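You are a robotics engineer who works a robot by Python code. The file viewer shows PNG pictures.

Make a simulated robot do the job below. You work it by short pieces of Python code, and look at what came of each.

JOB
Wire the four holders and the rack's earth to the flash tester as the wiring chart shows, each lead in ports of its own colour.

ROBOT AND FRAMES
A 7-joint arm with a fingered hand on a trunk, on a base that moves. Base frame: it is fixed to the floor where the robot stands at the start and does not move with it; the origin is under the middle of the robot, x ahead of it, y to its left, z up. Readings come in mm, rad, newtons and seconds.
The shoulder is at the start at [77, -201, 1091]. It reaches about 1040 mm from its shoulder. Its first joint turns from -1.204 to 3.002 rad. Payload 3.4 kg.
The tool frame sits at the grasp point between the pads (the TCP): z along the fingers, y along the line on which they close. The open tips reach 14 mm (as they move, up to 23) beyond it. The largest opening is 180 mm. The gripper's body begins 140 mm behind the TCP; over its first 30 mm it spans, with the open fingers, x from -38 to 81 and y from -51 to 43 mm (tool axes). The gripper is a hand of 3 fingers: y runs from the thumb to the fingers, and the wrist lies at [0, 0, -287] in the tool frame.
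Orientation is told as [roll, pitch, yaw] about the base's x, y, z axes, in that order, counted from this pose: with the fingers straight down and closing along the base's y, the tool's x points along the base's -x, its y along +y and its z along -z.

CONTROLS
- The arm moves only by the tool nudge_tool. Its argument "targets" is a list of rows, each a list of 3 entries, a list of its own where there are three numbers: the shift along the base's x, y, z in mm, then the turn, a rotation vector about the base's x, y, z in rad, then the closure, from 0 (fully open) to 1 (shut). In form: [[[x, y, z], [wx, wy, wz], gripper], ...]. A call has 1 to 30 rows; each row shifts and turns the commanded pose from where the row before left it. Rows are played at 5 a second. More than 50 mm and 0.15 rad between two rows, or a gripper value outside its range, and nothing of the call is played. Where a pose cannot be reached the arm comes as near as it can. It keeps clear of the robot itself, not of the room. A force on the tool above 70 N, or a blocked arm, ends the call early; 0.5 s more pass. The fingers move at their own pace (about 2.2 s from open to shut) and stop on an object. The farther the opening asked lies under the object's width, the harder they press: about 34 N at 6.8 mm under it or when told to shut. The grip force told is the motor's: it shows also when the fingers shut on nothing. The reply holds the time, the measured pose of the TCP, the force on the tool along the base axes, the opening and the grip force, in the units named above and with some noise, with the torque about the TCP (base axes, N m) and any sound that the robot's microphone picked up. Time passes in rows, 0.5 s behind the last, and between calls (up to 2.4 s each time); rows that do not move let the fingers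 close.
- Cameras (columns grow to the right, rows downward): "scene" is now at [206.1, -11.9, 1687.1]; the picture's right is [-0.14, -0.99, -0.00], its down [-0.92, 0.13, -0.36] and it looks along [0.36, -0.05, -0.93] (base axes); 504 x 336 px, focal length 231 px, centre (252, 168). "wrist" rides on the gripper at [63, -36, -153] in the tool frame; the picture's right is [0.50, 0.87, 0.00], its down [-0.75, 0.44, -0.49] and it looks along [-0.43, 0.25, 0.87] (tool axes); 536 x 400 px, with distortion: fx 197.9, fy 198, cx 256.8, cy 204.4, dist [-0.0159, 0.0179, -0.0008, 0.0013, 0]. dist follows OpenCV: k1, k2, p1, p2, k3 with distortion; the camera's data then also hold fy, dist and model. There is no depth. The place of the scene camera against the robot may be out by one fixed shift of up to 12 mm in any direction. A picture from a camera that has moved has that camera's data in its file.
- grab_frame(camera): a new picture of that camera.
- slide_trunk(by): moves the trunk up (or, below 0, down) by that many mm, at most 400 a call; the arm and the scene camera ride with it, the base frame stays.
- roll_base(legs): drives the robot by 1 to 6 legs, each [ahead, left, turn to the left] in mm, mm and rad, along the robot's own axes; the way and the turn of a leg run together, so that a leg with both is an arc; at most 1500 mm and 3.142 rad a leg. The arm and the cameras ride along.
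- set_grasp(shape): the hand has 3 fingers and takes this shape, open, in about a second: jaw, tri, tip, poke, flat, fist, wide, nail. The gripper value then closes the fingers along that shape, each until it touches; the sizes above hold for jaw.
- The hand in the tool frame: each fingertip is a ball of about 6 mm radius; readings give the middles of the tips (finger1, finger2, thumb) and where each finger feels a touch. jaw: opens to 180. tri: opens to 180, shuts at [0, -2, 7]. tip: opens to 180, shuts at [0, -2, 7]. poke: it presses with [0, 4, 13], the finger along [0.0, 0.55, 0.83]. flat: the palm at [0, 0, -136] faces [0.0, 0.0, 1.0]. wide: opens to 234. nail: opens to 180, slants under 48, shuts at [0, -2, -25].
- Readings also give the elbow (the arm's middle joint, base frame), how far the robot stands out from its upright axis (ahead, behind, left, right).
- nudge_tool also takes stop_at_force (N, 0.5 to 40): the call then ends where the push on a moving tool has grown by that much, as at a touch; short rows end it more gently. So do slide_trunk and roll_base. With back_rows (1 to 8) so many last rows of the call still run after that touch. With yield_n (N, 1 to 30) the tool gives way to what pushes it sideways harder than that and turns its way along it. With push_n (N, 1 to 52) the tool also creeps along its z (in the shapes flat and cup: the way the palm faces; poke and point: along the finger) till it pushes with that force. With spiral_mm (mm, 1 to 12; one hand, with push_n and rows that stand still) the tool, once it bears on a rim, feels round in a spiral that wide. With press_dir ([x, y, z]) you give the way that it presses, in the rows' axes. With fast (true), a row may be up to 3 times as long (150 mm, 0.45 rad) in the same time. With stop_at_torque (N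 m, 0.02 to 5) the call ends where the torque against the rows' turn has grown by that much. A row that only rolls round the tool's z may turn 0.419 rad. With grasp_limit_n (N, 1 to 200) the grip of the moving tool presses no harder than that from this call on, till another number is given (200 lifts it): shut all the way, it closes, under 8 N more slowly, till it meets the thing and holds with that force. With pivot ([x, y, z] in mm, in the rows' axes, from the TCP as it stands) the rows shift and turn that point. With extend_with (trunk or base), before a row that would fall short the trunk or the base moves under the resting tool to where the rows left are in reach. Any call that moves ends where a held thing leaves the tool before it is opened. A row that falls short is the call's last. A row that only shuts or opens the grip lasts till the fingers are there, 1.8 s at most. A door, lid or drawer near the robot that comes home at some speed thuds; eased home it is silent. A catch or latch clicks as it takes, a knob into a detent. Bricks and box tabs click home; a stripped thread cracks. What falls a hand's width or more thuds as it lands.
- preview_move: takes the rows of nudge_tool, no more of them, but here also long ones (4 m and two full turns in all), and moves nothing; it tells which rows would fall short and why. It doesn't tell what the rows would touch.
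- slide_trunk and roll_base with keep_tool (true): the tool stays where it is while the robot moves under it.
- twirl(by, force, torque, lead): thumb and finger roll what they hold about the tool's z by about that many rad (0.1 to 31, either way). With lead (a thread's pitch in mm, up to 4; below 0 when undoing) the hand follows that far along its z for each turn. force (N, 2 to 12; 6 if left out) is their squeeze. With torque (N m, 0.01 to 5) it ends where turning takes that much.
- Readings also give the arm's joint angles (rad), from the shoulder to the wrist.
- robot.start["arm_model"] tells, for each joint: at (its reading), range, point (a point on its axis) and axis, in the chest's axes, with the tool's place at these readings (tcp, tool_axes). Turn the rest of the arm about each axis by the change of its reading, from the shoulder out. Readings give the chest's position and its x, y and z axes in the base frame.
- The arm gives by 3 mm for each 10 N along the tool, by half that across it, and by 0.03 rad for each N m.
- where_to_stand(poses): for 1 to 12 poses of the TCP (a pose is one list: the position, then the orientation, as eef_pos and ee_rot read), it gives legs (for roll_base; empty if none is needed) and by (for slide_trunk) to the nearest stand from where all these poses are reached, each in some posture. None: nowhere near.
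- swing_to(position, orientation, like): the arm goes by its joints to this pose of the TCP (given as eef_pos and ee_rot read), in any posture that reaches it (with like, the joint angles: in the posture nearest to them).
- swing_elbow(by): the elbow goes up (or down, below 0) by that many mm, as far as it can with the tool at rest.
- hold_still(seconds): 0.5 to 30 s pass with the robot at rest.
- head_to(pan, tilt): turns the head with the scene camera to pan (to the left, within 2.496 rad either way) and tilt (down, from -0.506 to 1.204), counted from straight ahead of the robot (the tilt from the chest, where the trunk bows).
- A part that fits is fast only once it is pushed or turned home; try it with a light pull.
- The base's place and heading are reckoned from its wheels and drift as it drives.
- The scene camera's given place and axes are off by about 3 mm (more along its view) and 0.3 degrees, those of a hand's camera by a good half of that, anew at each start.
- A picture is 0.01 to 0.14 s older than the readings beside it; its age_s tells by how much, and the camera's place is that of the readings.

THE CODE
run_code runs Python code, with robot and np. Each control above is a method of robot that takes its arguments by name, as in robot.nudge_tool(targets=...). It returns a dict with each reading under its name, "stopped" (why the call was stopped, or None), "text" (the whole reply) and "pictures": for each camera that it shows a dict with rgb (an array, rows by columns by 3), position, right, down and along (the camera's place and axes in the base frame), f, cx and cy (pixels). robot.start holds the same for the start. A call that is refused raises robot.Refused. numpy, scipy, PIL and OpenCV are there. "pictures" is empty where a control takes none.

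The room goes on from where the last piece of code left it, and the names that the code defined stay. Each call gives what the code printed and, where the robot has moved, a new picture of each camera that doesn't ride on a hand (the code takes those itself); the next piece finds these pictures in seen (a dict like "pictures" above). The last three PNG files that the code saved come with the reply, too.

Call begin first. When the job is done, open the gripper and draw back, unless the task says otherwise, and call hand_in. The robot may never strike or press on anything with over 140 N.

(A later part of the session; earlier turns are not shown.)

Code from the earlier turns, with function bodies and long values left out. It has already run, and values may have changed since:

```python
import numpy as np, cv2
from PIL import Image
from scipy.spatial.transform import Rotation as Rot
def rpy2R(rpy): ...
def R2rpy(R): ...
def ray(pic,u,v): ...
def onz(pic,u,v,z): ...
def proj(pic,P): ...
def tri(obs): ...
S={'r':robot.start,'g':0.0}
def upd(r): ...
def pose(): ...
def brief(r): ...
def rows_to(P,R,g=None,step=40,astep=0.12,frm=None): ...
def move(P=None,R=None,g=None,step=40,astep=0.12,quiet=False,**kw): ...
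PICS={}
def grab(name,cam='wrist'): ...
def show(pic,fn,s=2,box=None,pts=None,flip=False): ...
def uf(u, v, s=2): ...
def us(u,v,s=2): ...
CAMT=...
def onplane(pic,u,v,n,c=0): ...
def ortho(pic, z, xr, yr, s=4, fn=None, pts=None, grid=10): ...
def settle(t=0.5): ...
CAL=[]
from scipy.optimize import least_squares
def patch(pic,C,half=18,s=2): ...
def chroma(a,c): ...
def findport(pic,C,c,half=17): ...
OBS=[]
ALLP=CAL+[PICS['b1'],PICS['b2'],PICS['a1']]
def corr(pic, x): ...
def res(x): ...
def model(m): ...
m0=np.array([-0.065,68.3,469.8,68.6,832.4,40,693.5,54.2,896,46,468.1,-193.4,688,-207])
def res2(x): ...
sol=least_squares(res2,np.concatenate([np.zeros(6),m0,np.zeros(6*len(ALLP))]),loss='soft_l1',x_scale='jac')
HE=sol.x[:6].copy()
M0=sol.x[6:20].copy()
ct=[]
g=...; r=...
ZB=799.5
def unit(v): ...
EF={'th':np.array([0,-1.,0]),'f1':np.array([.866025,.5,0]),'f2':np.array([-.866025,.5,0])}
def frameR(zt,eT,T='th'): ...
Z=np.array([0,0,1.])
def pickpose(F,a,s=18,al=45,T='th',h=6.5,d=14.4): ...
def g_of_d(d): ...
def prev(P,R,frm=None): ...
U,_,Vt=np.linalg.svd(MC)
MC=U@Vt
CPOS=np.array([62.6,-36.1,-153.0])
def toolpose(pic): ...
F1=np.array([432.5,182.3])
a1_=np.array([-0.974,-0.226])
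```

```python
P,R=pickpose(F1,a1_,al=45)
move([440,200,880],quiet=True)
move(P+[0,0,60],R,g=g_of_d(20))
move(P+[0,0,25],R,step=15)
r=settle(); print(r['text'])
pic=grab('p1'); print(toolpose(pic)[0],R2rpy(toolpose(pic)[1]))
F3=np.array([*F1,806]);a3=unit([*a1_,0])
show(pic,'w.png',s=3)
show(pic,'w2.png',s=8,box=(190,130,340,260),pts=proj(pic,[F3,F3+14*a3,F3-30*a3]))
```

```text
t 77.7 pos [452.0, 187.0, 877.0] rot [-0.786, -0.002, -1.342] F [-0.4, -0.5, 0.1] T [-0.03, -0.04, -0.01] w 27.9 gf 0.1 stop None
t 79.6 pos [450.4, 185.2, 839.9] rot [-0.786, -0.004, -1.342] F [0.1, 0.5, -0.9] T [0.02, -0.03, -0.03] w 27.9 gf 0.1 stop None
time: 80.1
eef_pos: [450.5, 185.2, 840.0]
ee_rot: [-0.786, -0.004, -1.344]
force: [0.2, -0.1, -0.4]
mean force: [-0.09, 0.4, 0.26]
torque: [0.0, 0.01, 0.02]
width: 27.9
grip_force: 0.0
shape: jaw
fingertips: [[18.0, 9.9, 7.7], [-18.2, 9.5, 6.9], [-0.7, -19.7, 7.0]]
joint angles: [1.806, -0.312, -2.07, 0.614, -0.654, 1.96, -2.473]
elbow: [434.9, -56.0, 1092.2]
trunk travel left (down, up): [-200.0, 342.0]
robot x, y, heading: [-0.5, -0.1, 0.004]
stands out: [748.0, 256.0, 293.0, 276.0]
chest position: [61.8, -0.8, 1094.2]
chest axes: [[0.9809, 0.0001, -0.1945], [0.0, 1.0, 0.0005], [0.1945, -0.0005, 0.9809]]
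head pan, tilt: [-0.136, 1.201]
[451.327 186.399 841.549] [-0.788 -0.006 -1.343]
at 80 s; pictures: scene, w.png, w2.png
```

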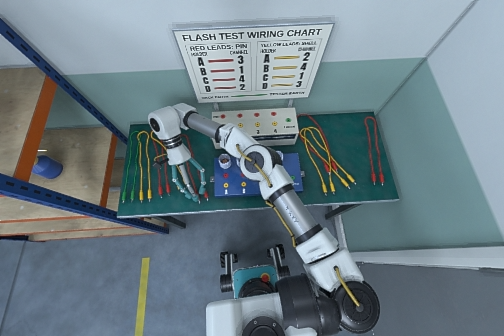

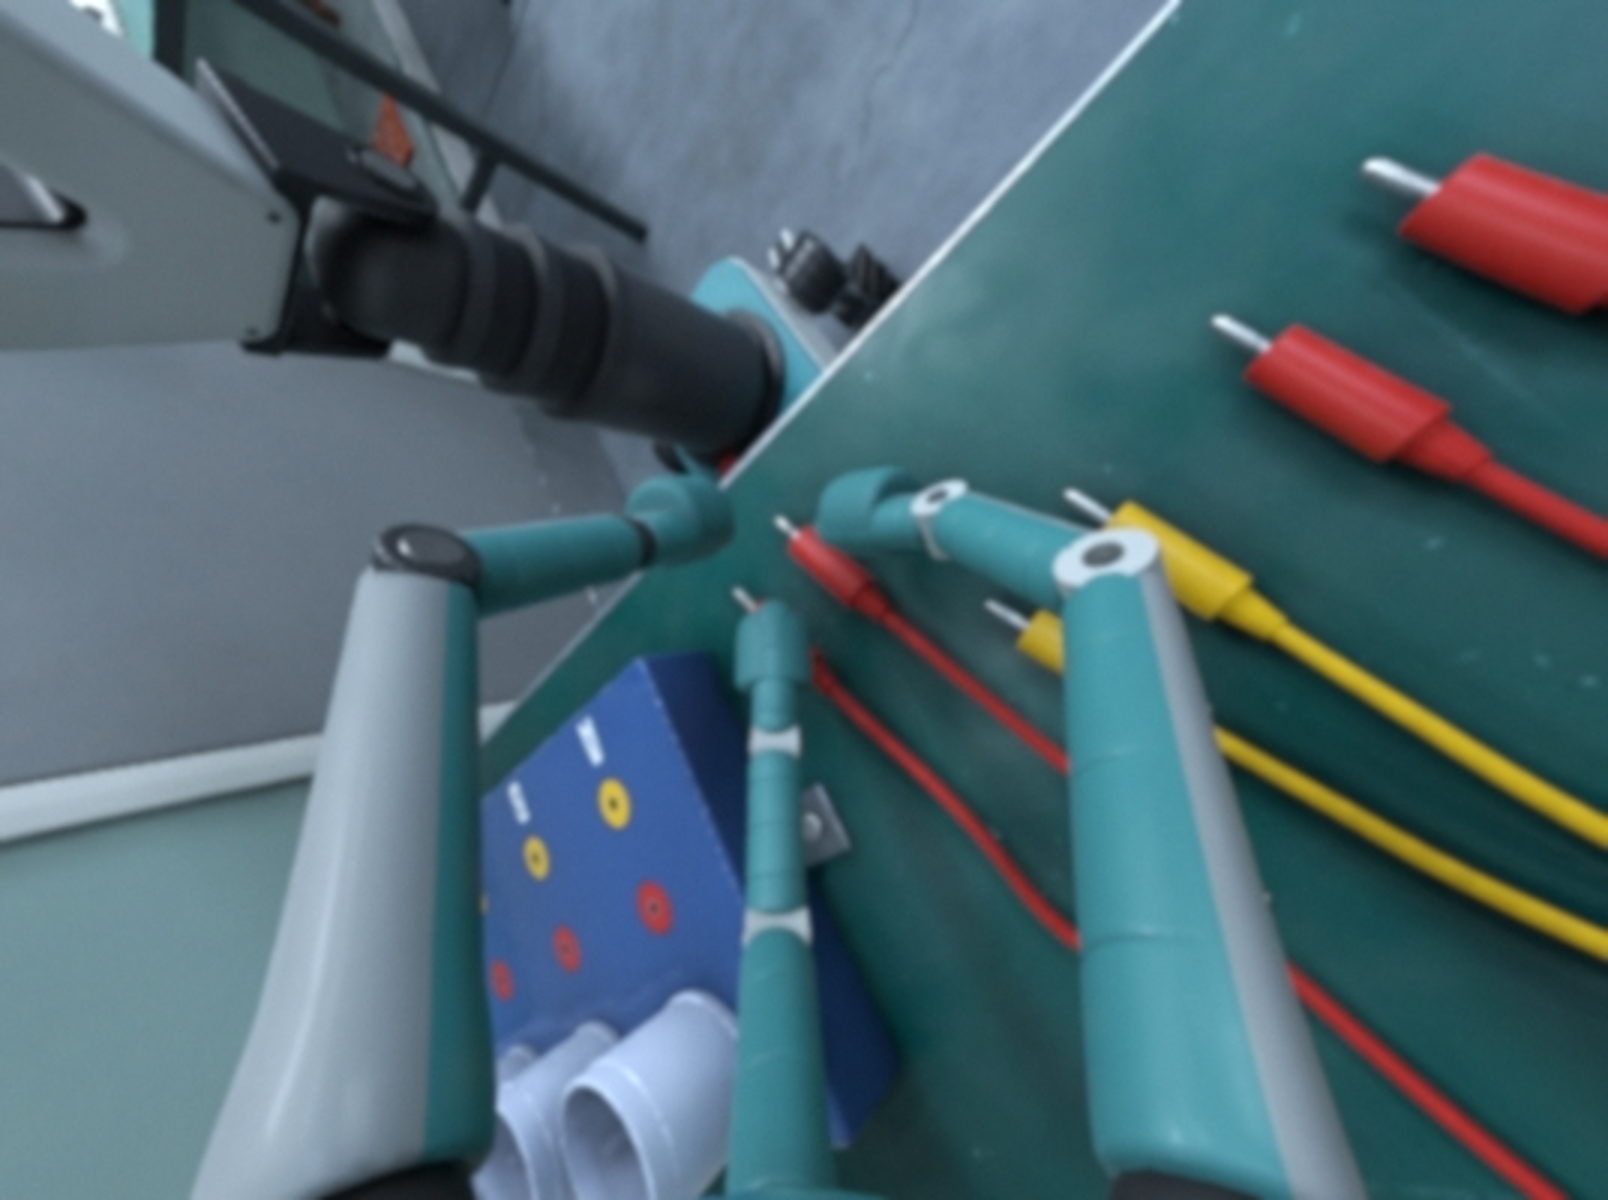

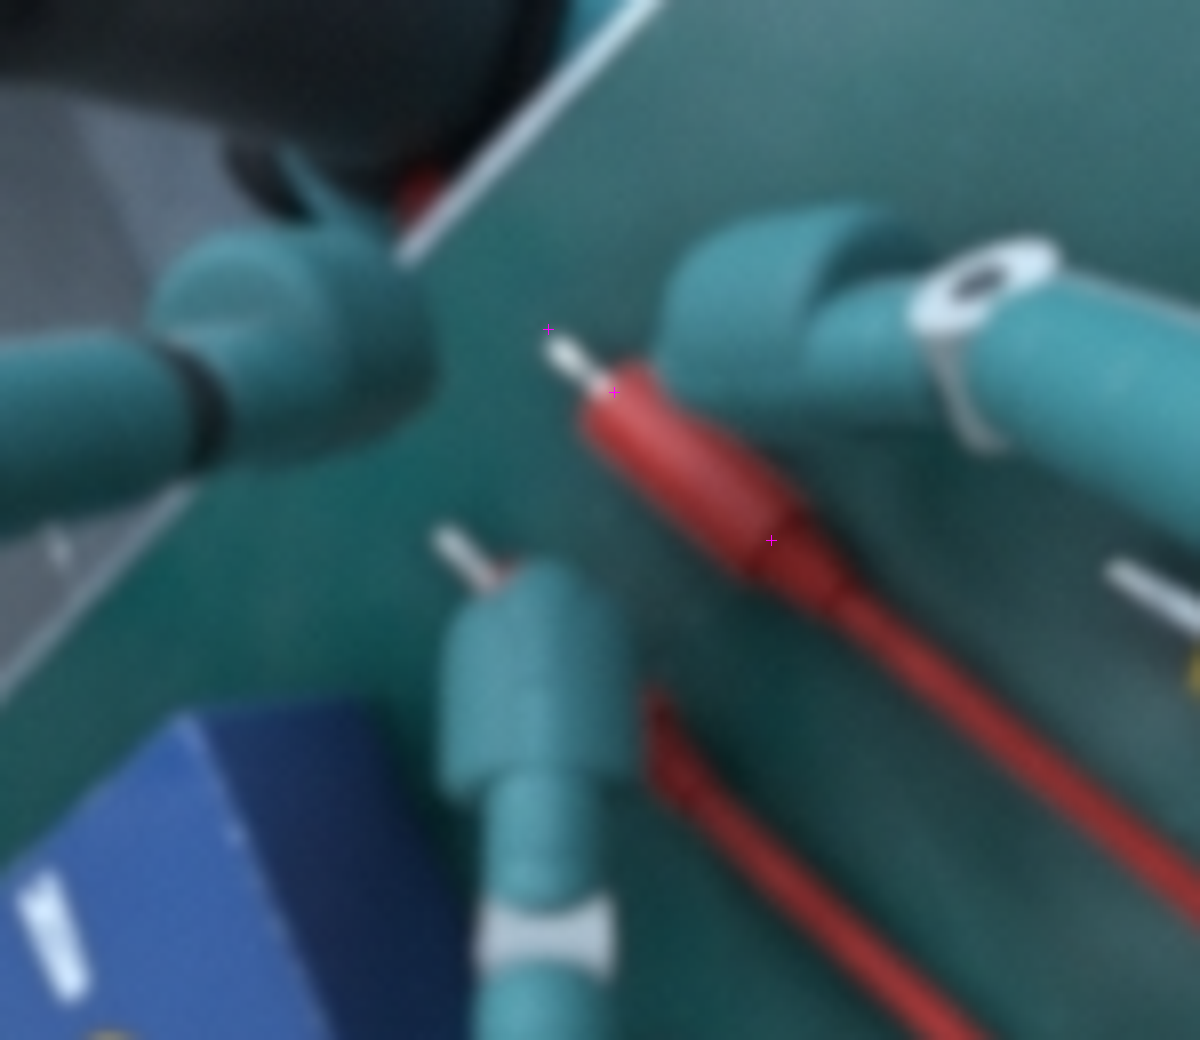

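```python
def txt(r,keys=('eef_pos','ee_rot','force','torque','width','grip_force','fingertips','touch','stopped')):
    print(' | '.join(f"{k} {r.get(k)}" for k in keys))
def nud(d,n=1,g=None,rv=(0,0,0),**kw):
    if g is not None: S['g']=g
    d=np.array(d,float)/n; rv=np.array(rv,float)/n
    return upd(robot.nudge_tool(targets=[[d.tolist(),rv.tolist(),float(S['g'])]]*n,**kw))
def crop(pic,s=5,box=(195,125,335,245)):
    return cv2.resize(pic['rgb'][box[1]:box[3],box[0]:box[2]],None,fx=s,fy=s,interpolation=cv2.INTER_CUBIC)
def sheet(ims,fn,ncol=2):
    ims=list(ims)
    while len(ims)%ncol: ims.append(np.zeros_like(ims[0]))
    Image.fromarray(np.vstack([np.hstack(ims[i:i+ncol]) for i in range(0,len(ims),ncol)])).save(fn)
r=nud([-1,0.3,-15],2); txt(r)
r=nud([0,0,-15],15,stop_at_force=2.5); txt(r)
r=settle();txt(r)
pic=grab('p2'); print(toolpose(pic)[0]-P)
sheet([crop(pic)],'w.png',1)
```

```text
eef_pos [449.5, 185.0, 826.0] | ee_rot [-0.791, -0.003, -1.344] | force [-0.1, -0.4, 0.0] | torque [0.02, 0.02, -0.02] | width 27.9 | grip_force 0.0 | fingertips [[18.0, 9.9, 7.7], [-18.2, 9.5, 6.9], [-0.7, -19.7, 7.0]] | touch None | stopped None
eef_pos [448.6, 185.4, 821.9] | ee_rot [-0.788, -0.006, -1.342] | force [-0.5, 0.1, -0.6] | torque [-0.03, -0.03, 0.0] | width 27.9 | grip_force 0.0 | fingertips [[18.0, 9.9, 7.7], [-17.9, 11.9, 7.5], [-0.7, -19.7, 7.0]] | touch [None, [-30.9, 16.7, 0.7], None] | stopped stopped in row 6: the force on the tool changed by as much as was asked; the commanded pose now lies on the row's line, as far along as the tool got
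eef_pos [448.2, 185.1, 822.0] | ee_rot [-0.788, -0.004, -1.343] | force [-0.1, -0.7, 0.2] | torque [0.02, 0.04, 0.02] | width 27.8 | grip_force 0.1 | fingertips [[18.0, 9.9, 7.7], [-17.5, 9.8, 8.8], [-0.7, -19.7, 7.0]] | touch None | stopped None
[0.306 1.092 4.253]
at 83 s; pictures: scene, w.png
```

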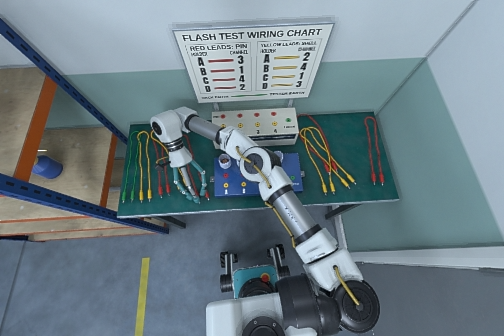

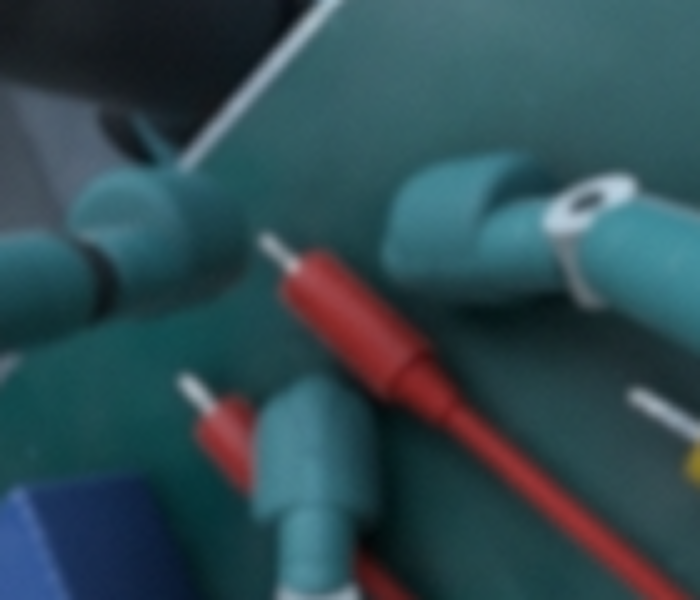

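```python
r=nud([0,0,1],2,g=g_of_d(16.5)); txt(r)
r=nud([0,0,-10],14,stop_at_force=2.5); txt(r)
r=settle();txt(r)
pic=grab('p2'); print(toolpose(pic)[0]-P)
sheet([crop(pic)],'w.png',1)
```

```text
eef_pos [447.5, 186.5, 822.3] | ee_rot [-0.788, -0.004, -1.343] | force [0.7, -0.1, -0.3] | torque [0.03, 0.02, -0.03] | width 22.0 | grip_force 0.0 | fingertips [[15.3, 8.3, 6.5], [-15.4, 8.9, 6.4], [0.3, -17.0, 6.3]] | touch None | stopped None
eef_pos [449.2, 187.3, 818.3] | ee_rot [-0.788, -0.004, -1.343] | force [0.7, 0.2, 2.3] | torque [-0.01, -0.03, 0.0] | width 21.9 | grip_force 0.0 | fingertips [[13.7, 8.0, 6.5], [-15.2, 8.7, 6.5], [0.3, -17.0, 6.3]] | touch [[12.0, 10.8, 13.5], [-12.5, 10.7, 13.9], None] | stopped stopped in row 11: the force on the tool changed by as much as was asked; the commanded pose now lies on the row's line, as far along as the tool got
eef_pos [449.3, 187.3, 818.5] | ee_rot [-0.788, -0.002, -1.343] | force [0.2, 0.9, 2.0] | torque [0.02, 0.02, 0.0] | width 21.9 | grip_force 0.1 | fingertips [[13.7, 8.0, 6.5], [-15.2, 8.7, 6.5], [0.3, -17.0, 6.3]] | touch [[12.0, 11.1, 15.1], [-12.7, 11.9, 13.7], None] | stopped None
[0.839 0.207 2.867]
at 88 s; pictures: scene, w.png
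```

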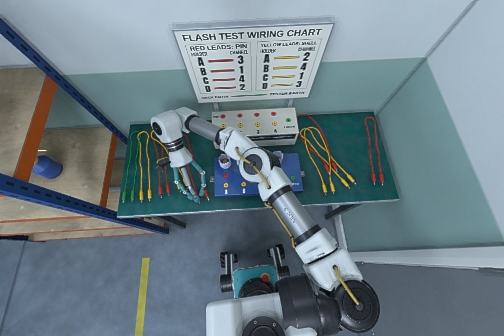

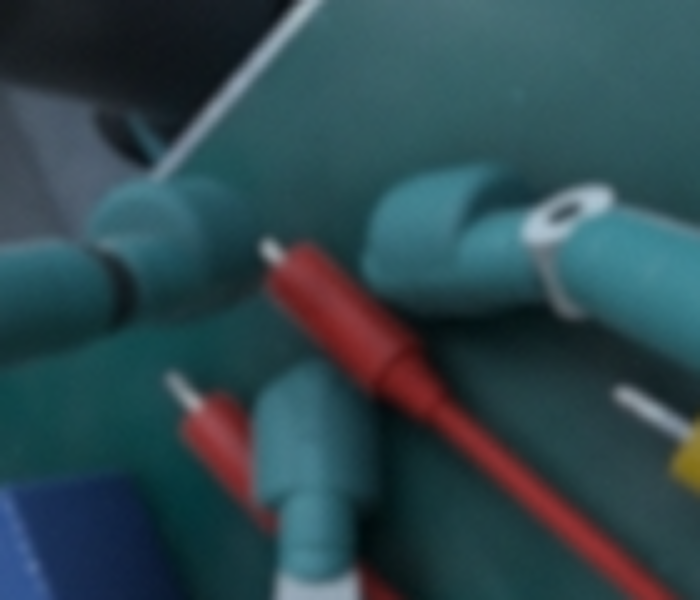

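```python
ims=[]
r=nud([0,0,0],3,g=1.0,grasp_limit_n=12); txt(r); ims.append(crop(grab('q')))
r=nud([0,0,6],3); txt(r); ims.append(crop(grab('q')))
r=nud([0,0,12],3); txt(r); ims.append(crop(grab('q')))
r=nud([0,0,15],3); txt(r); ims.append(crop(grab('q')))
sheet(ims,'w.png',2)
```

```text
eef_pos [449.2, 187.0, 818.7] | ee_rot [-0.79, -0.004, -1.343] | force [0.5, -1.1, 3.1] | torque [-0.02, 0.05, 0.02] | width 5.4 | grip_force 5.5 | fingertips [[7.6, 3.2, 6.0], [-9.2, 3.7, 5.3], [0.4, -3.8, 5.8]] | touch [[4.6, 3.6, 7.0], [-6.0, 5.5, 8.7], [1.0, -0.2, 8.0]] | stopped None
eef_pos [449.7, 186.1, 822.8] | ee_rot [-0.786, -0.005, -1.344] | force [0.0, 0.1, 2.0] | torque [0.04, -0.01, 0.0] | width 3.4 | grip_force 8.0 | fingertips [[6.0, 3.3, 5.9], [-6.6, 3.4, 5.4], [-0.1, -2.6, 5.7]] | touch None | stopped stopped in row 3: the held thing left the tool; the commanded pose is now the measured one
eef_pos [448.9, 186.6, 835.7] | ee_rot [-0.786, -0.005, -1.342] | force [-0.4, -0.3, -0.4] | torque [0.0, 0.02, 0.01] | width 0.0 | grip_force 12.0 | fingertips [[4.4, 4.5, 8.4], [-4.5, 3.9, 6.7], [0.4, -1.7, 5.9]] | touch None | stopped None
eef_pos [449.8, 184.2, 850.1] | ee_rot [-0.786, -0.005, -1.344] | force [-0.3, -0.4, -0.5] | torque [0.02, 0.01, 0.02] | width 0.0 | grip_force 12.2 | fingertips [[4.4, 4.5, 8.4], [-4.5, 3.9, 6.7], [0.4, -1.7, 5.9]] | touch None | stopped None
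at 93 s; pictures: scene, w.png
```

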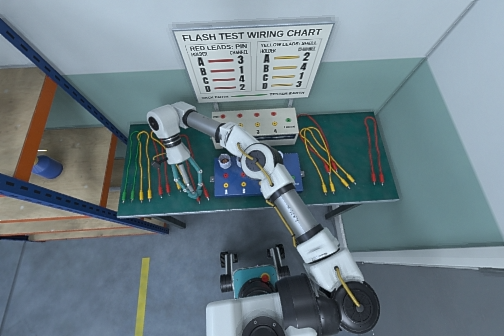

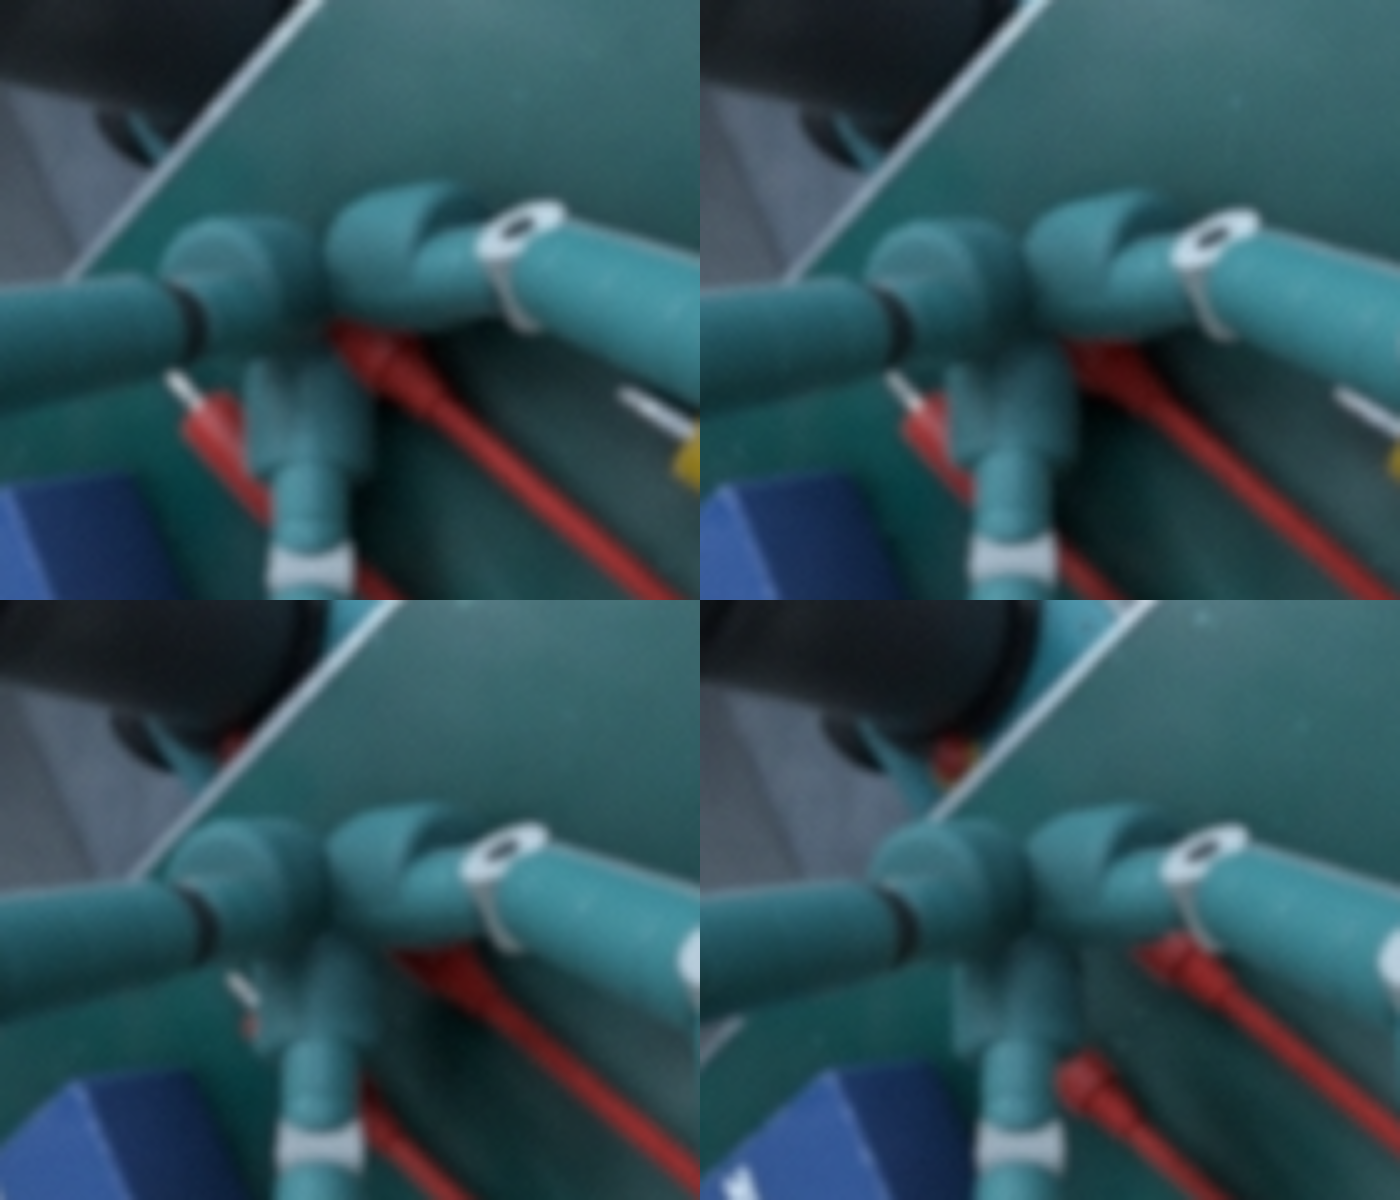

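```python
ZB=800.5
move([450,187,875],g=g_of_d(28),quiet=True)
move([447,187,860],rpy2R([0,0,0.22]))
r=settle(); txt(r)
pic=grab('p3')
ortho(pic,807,(400,500),(135,235),s=8,fn='o.png');
```

```text
t 96.8 pos [446.0, 187.6, 866.4] rot [-0.29, 0.153, -0.384] F [-0.5, 0.2, 0.6] T [-0.01, -0.01, 0.01] w 41.5 gf 0.1 stop None
eef_pos [445.9, 187.4, 866.4] | ee_rot [-0.292, 0.153, -0.384] | force [-0.1, 0.1, 0.7] | torque [0.01, 0.01, -0.03] | width 41.5 | grip_force 0.1 | fingertips [[25.0, 14.4, 7.4], [-25.0, 14.1, 8.5], [0.1, -28.0, 8.6]] | touch None | stopped None
at 97 s; pictures: scene, o.png
```

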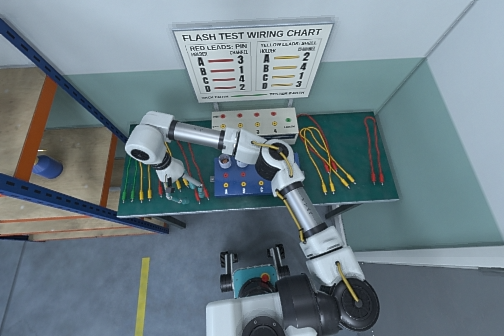

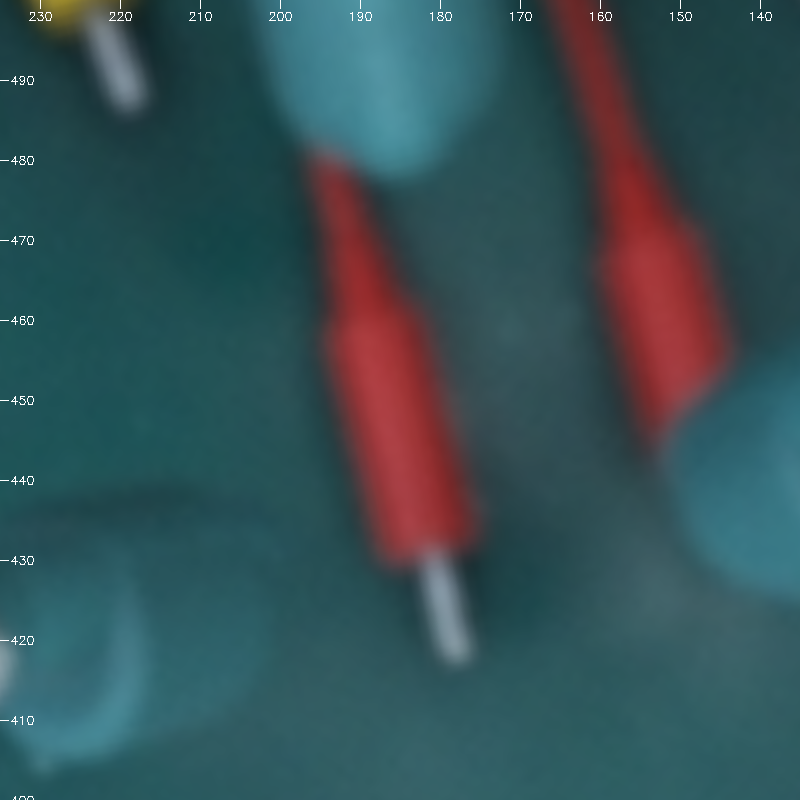

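```python
print(S['r']['joint angles'])
def chk(P,R,tol=6):
    p0,Ra=pose(); e=np.linalg.norm(p0-P); ea=np.linalg.norm(Rot.from_matrix(R@Ra.T).as_rotvec())
    if e>tol or ea>0.04: raise RuntimeError(f'short by {e:.1f} mm {ea:.3f} rad; stop={S["r"]["stopped"]} joints={S["r"]["joint angles"]}')
def go(P=None,R=None,**kw):
    p0,Ra=pose(); P=p0 if P is None else np.array(P,float); R=Ra if R is None else R
    kw.setdefault('quiet',True); r=move(P,R,**kw); chk(P,R); return r
print(S['r']['text'])
r=move([447,187,900],rpy2R([0,0,4.7]))
print(r['joint angles'])
```

```text
[1.696, -0.195, -1.365, 1.117, -1.534, 2.007, -2.998]
time: 97.3
eef_pos: [445.9, 187.4, 866.4]
ee_rot: [-0.292, 0.153, -0.384]
force: [-0.1, 0.1, 0.7]
mean force: [-0.11, -0.22, -0.12]
torque: [0.01, 0.01, -0.03]
width: 41.5
grip_force: 0.1
shape: jaw
fingertips: [[25.0, 14.4, 7.4], [-25.0, 14.1, 8.5], [0.1, -28.0, 8.6]]
joint angles: [1.696, -0.195, -1.365, 1.117, -1.534, 2.007, -2.998]
elbow: [451.3, -96.3, 1072.4]
trunk travel left (down, up): [-201.0, 342.0]
robot x, y, heading: [-0.5, -0.1, 0.004]
stands out: [629.0, 256.0, 301.0, 271.0]
chest position: [61.0, -0.8, 1095.3]
chest axes: [[0.9811, 0.0001, -0.1933], [0.0, 1.0, 0.0006], [0.1933, -0.0006, 0.9811]]
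head pan, tilt: [-0.136, 1.201]
t 100.1 pos [448.1, 188.8, 901.3] rot [0.0, -0.001, -1.588] F [0.6, 0.0, 0.7] T [0.01, 0.0, 0.0] w 41.5 gf 0.1 stop None
[1.909, -0.012, -1.485, 1.484, -1.433, 1.669, -1.616]
at 100 s; pictures: scene
```

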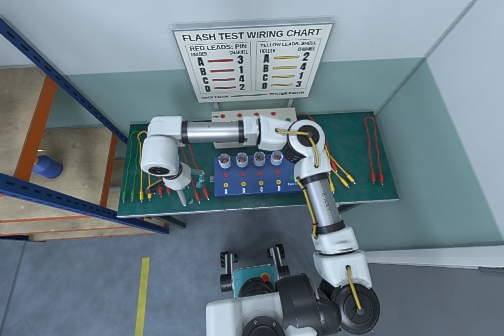

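```python
for y in (3.2,1.7):
    r=go(R=rpy2R([0,0,y]),astep=0.14)
r=upd(robot.swing_elbow(by=180)); print(r['joint angles'],r['elbow'])
r=go([447,187,870],rpy2R([0,0,0.22]),astep=0.14); r=settle(); print(r['joint angles'],r['elbow'])
from scipy.special import ndtr
from scipy.spatial import ConvexHull
PL=dict(r=6.5,L=30.,pin=14.,pr=2.,tl=11.,tr0=4.2,tr1=3.0)
def ring(C,a,r,n=20):
    u=np.cross(a,[0.3,0.5,0.81]);u/=np.linalg.norm(u);v=np.cross(a,u);t=np.linspace(0,2*np.pi,n,endpoint=False)
    return C+r*(np.outer(np.cos(t),u)+np.outer(np.sin(t),v))
def sdhull(uv,G):
    E=ConvexHull(uv).equations
    return (G@E[:,:2].T+E[:,2]).max(1)
def plugparts(F,a,pl=PL):
    body=np.vstack([ring(F,a,pl['r']),ring(F-a*pl['L'],a,pl['r'])])
    tap=np.vstack([ring(F-a*pl['L'],a,pl['tr0']),ring(F-a*(pl['L']+pl['tl']),a,pl['tr1'])])
    pin=np.vstack([ring(F,a,pl['pr'],12),ring(F+a*(pl['pin']-1.2),a,pl['pr'],12),ring(F+a*pl['pin'],a,pl['pr']*.5,8)])
    return body,tap,pin
def drawplug(pic,F,a,box=None,s=6,extra=None):
    if box is None:
        c=proj(pic,F-8*a)[0].astype(int); box=(max(c[0]-45,0),max(c[1]-45,0),max(c[0]-45,0)+90,max(c[1]-45,0)+90)
    im=np.zeros((box[3]-box[1],box[2]-box[0],3),np.uint8); sub=pic['rgb'][box[1]:box[3],box[0]:box[2]]; im[:sub.shape[0],:sub.shape[1]]=sub
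    im=cv2.resize(im,None,fx=s,fy=s,interpolation=cv2.INTER_CUBIC)
    for part in plugparts(F,a):
        uv=proj(pic,part); h=uv[ConvexHull(uv).vertices]
        cv2.polylines(im,[np.round(((h-box[:2]+.5)*s-.5)*16).astype(np.int32)],True,(255,255,255),1,cv2.LINE_AA,4)
    if extra is not None:
        for q in proj(pic,extra): cv2.drawMarker(im,tuple(np.round((q-box[:2]+.5)*s-.5).astype(int).tolist()),(255,0,255),cv2.MARKER_CROSS,12,1)
    return im
def feat(rgb,c):
    a=rgb.astype(float);R_,G_,B_=a[...,0],a[...,1],a[...,2]
    if c=='r': return R_-G_
    if c=='y': return R_-B_
    return G_-B_
def fitlying(pics,F,ang,c,freeshape=False,freez=False):
    # F: xy of the front face; ang: heading of the pin
    F=np.array([F[0],F[1],ZB+6.5]); x=np.array([F[0],F[1],ang,F[2],6.5,30.,14.])
    for it in range(2):
        a=np.array([np.cos(x[2]),np.sin(x[2]),0]);F=np.array([x[0],x[1],x[3]]);D=[]
        for pic in pics:
            uv=proj(pic,np.vstack([ring(F+a*17,a,11),ring(F-a*38,a,11)]))
            lo=np.clip(uv.min(0).astype(int),0,[535,399]);hi=np.clip(uv.max(0).astype(int)+2,0,[536,400])
            U,V=np.meshgrid(np.arange(lo[0],hi[0]),np.arange(lo[1],hi[1]));G=np.stack([U.ravel(),V.ravel()],1).astype(float)
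            G=G[sdhull(uv,G)<0]; px=pic['rgb'][G[:,1].astype(int),G[:,0].astype(int)]
            D.append((pic,G,feat(px,c),px[:,2].astype(float) if c!='g' else px[:,0].astype(float)))
        def rs(x):
            a=np.array([np.cos(x[2]),np.sin(x[2]),0]);F=np.array([x[0],x[1],x[3]]);out=[]
            pl=dict(PL,r=x[4],L=x[5],pin=x[6])
            for pic,G,f,b in D:
                cb,ct,cp=[ndtr(-sdhull(proj(pic,p_),G)/1.0) for p_ in plugparts(F,a,pl)]
                if (pic['position']-F)@a>0: cb=cb*(1-cp)
                else: cp=cp*(1-cb)
                ct=ct*(1-cb)
                A=np.stack([np.ones(len(G)),cb,ct,cp],1)
                k=np.linalg.lstsq(A,f,rcond=None)[0]; out.append((A@k-f)/max(abs(k[1]),25)*4)
                k=np.linalg.lstsq(A,b,rcond=None)[0]; out.append((A@k-b)/80*2)
            w_=0.05 if freeshape else 100
            return np.concatenate(out+[[(x[3]-ZB-6.5)*(0.05 if freez else 100),(x[4]-PL['r'])*w_,(x[5]-PL['L'])*w_,(x[6]-PL['pin'])*w_]])
        sol=least_squares(rs,x,loss='soft_l1',diff_step=None,x_scale=[1,1,.03,1,1,1,1]); x=sol.x
    return np.array([x[0],x[1],x[3]]),np.array([np.cos(x[2]),np.sin(x[2]),0]),x,float(np.sqrt(np.mean(sol.fun**2)))
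pic=grab('p4')
F,a,x,e=fitlying([pic,PICS['p3']],[431,181],np.pi+0.22,'r',True); print(x,e)
Fy,ay,xy,e=fitlying([PICS['p1']],[482,299],np.pi+0.1,'r',True); print(xy,e)
sheet([drawplug(pic,F,a),drawplug(PICS['p3'],F,a)],'o.png')
```

```text
[2.738, -0.26, -2.423, 1.625, -0.264, 0.925, 0.766] [302.1, -81.7, 1379.8]
[2.583, -0.197, -2.323, 1.607, -0.524, 0.932, 2.429] [349.6, -102.7, 1348.7]
[431.683 181.913   3.388 807.003   6.212  30.51   14.341] 0.35390194985715323
[481.707 299.831   3.274 807.      6.039  30.154  14.267] 0.43815291938920947
at 112 s; pictures: scene, o.png
```

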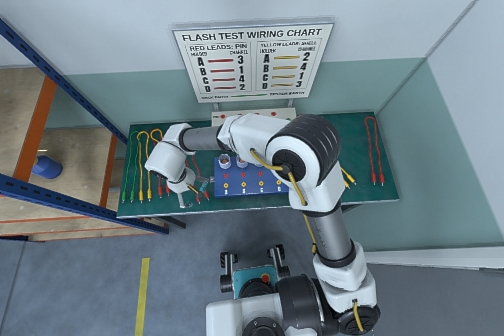

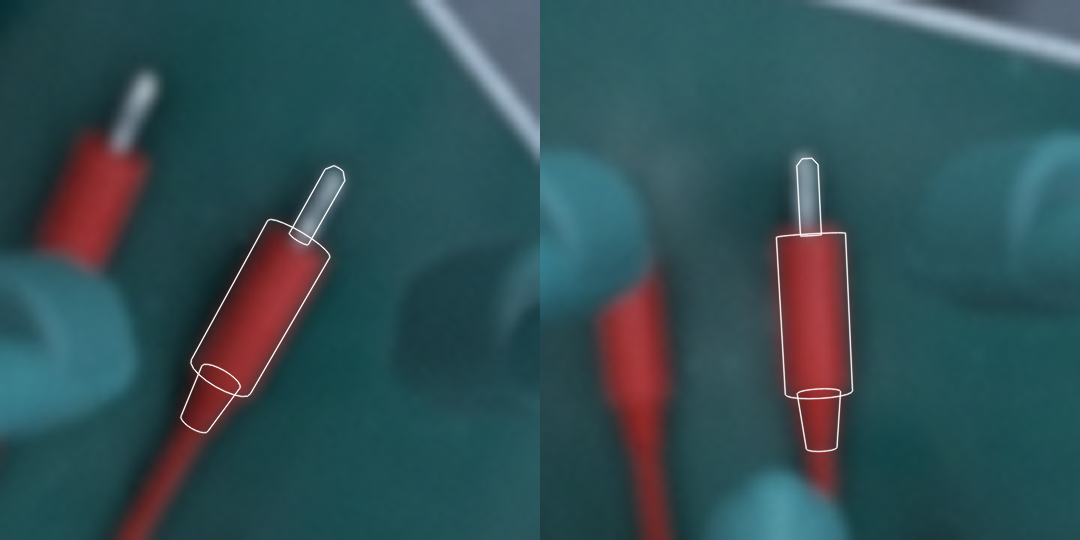

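```python
PL['r']=6.2
def flatpose(F,a,s=15,yo=-3.5,z=None):
    a=unit([a[0],a[1],0]); R=np.stack([a,np.cross(-Z,a),-Z],1)
    P=np.array([F[0],F[1],0])-a*s-R[:,1]*yo; P[2]=ZB+15.3 if z is None else z
    return P,R
def servo(P,R,n=2,tol=0.5):
    # bring the camera-derived tool pose to P,R
    for i in range(n):
        pic=grab('sv'); p,Rc=toolpose(pic); d=P-p; rv=Rot.from_matrix(R@Rc.T).as_rotvec()
        if np.linalg.norm(d)<tol and np.linalg.norm(rv)<0.006: return pic
        k=int(max(1,np.ceil(np.linalg.norm(d)/25),np.ceil(np.linalg.norm(rv)/0.1)))
        nud(d,k,rv=rv)
    return grab('sv')
F,a,x,e=fitlying([pic],F,x[2],'r'); print(x,e)
P,R=flatpose(F,a)
go(P+[0,0,20],R,g=g_of_d(19),step=15)
pic=servo(P+[0,0,18],R); print(toolpose(pic)[0]-P)
F,a,x,e=fitlying([pic],F,x[2],'r'); print(x,e)
ims=[crop(pic)]
pic=servo(P+[0,0,4],R); print(toolpose(pic)[0]-P);txt(S['r'])
r=nud([0,0,-7],10,stop_at_force=2); txt(r)
r=nud([0,0,0.5],1); pic=grab('q'); print(toolpose(pic)[0]-P); ims.append(crop(pic))
for d in (15,13,11):
    r=nud([0,0,0],2,g=g_of_d(d)); txt(r)
ims.append(crop(grab('q')))
sheet(ims,'w.png')
```

```text
[432.395 182.624   3.386 807.      6.201  30.     14.   ] 0.33144030145085235
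[-1.705  1.045 16.343]
[430.132 182.435   3.404 807.      6.195  30.001  14.   ] 0.5129119134989337
[-0.824  1.71   4.388]
eef_pos [445.3, 190.9, 820.1] | ee_rot [0.007, -0.003, 0.242] | force [1.0, -0.8, -0.6] | torque [-0.01, 0.0, 0.0] | width 26.3 | grip_force 0.0 | fingertips [[16.9, 9.6, 7.2], [-17.8, 9.4, 7.7], [0.1, -20.7, 6.9]] | touch None | stopped None
eef_pos [444.5, 190.7, 814.2] | ee_rot [0.007, -0.001, 0.242] | force [1.5, 0.3, 1.0] | torque [-0.01, 0.03, 0.0] | width 27.1 | grip_force 0.1 | fingertips [[16.9, 9.6, 7.2], [-16.5, 10.2, 7.4], [0.6, -18.8, 6.7]] | touch None | stopped stopped in row 10: the force on the tool changed by as much as was asked; the commanded pose now lies on the row's line, as far along as the tool got
[ 0.549  2.125 -0.849]
eef_pos [445.2, 191.1, 816.8] | ee_rot [0.007, -0.003, 0.242] | force [1.0, 0.0, 3.0] | torque [-0.02, 0.01, -0.02] | width 16.8 | grip_force 2.5 | fingertips [[4.2, 6.1, 4.3], [-5.0, 6.1, 5.8], [0.1, -13.0, 6.2]] | touch [[3.6, 3.6, 7.1], [-5.0, 3.9, 6.5], [0.2, -9.3, 8.4]] | stopped None
eef_pos [445.2, 191.0, 816.9] | ee_rot [0.007, -0.003, 0.242] | force [0.1, 0.2, 3.2] | torque [-0.03, 0.0, 0.02] | width 16.8 | grip_force 4.9 | fingertips [[5.0, 5.4, 5.3], [-5.0, 6.1, 5.8], [0.1, -13.0, 6.2]] | touch [[3.8, 3.0, 6.6], [-2.2, 3.3, 6.4], [-0.1, -9.0, 7.6]] | stopped None
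eef_pos [445.2, 191.1, 817.2] | ee_rot [0.007, -0.003, 0.242] | force [-0.1, -0.5, 3.9] | torque [0.02, 0.02, -0.01] | width 14.8 | grip_force 7.8 | fingertips [[5.0, 5.4, 5.3], [-5.0, 6.1, 5.8], [0.1, -13.0, 6.2]] | touch [[3.7, 3.1, 8.6], [-3.7, 2.9, 8.7], [0.1, -9.2, 8.4]] | stopped None
at 122 s; pictures: scene, w.png
```

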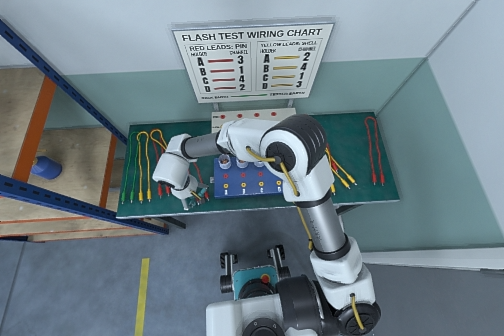

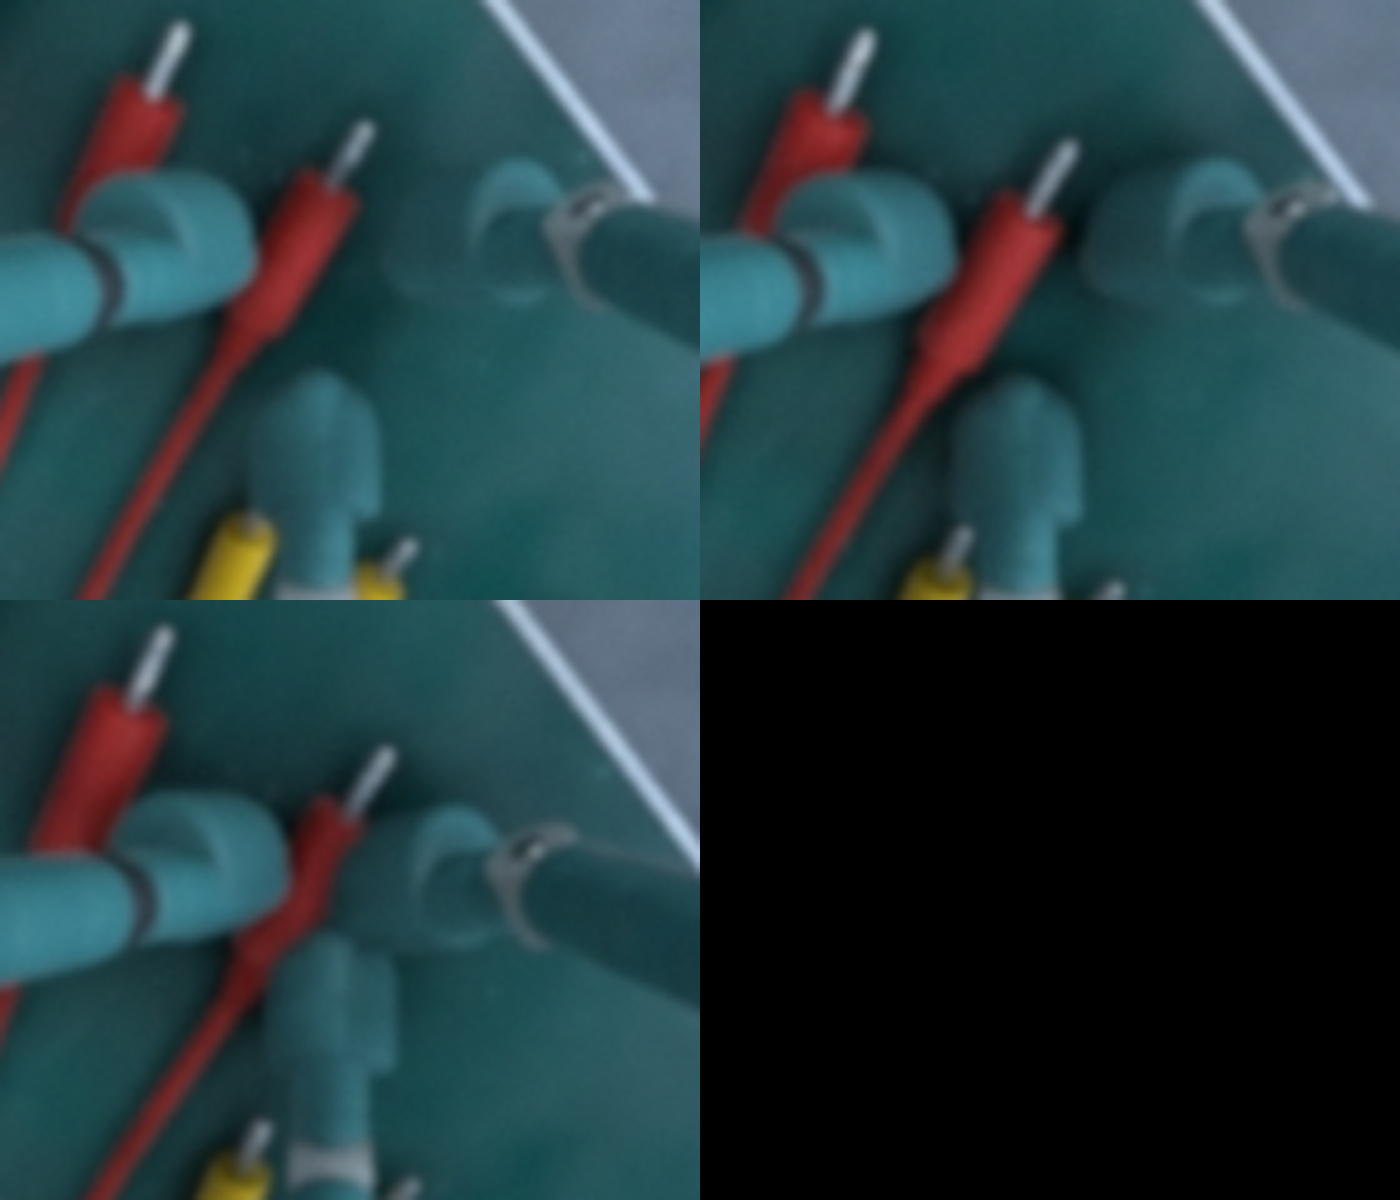

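```python
ims=[]
r=nud([0,0,0],2,g=1.0); txt(r)
r=nud([0,0,12],3); txt(r); ims.append(crop(grab('q')))
r=nud([0,0,30],3); txt(r); ims.append(crop(grab('q')))
r=settle(2); txt(r); ims.append(crop(grab('q')))
sheet(ims,'w.png')
show(PICS['q'],'w2.png',s=2)
```

```text
eef_pos [445.3, 190.9, 817.2] | ee_rot [0.007, -0.003, 0.242] | force [0.7, -0.3, 4.0] | torque [0.01, 0.02, -0.04] | width 14.7 | grip_force 7.8 | fingertips [[5.0, 5.4, 5.3], [-5.0, 6.1, 5.8], [0.3, -12.2, 6.2]] | touch [[3.8, 2.7, 8.0], [-4.1, 3.3, 7.9], [-0.4, -9.2, 8.6]] | stopped None
eef_pos [443.9, 191.0, 826.2] | ee_rot [0.007, -0.003, 0.242] | force [1.5, 0.0, 0.0] | torque [0.0, 0.0, 0.04] | width 13.8 | grip_force 7.8 | fingertips [[5.0, 5.4, 5.3], [-5.0, 6.1, 5.8], [0.3, -12.2, 6.2]] | touch [None, None, [0.2, -9.0, 8.5]] | stopped None
eef_pos [443.1, 190.3, 856.0] | ee_rot [0.007, -0.003, 0.242] | force [0.5, -0.5, -0.9] | torque [-0.04, 0.04, -0.04] | width 13.8 | grip_force 4.5 | fingertips [[5.0, 5.4, 5.3], [-5.0, 6.1, 5.8], [0.3, -12.2, 6.2]] | touch [None, None, [-0.1, -9.0, 8.7]] | stopped None
eef_pos [443.3, 190.2, 856.3] | ee_rot [0.007, -0.003, 0.242] | force [0.1, -0.1, 1.1] | torque [-0.01, -0.04, -0.02] | width 12.2 | grip_force 5.0 | fingertips [[5.3, 5.8, 5.8], [-4.9, 5.8, 6.8], [0.3, -12.2, 6.2]] | touch [[4.5, 3.8, 9.3], [-3.7, 4.4, 10.1], [0.1, -8.4, 8.7]] | stopped None
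at 127 s; pictures: scene, w.png, w2.png
```

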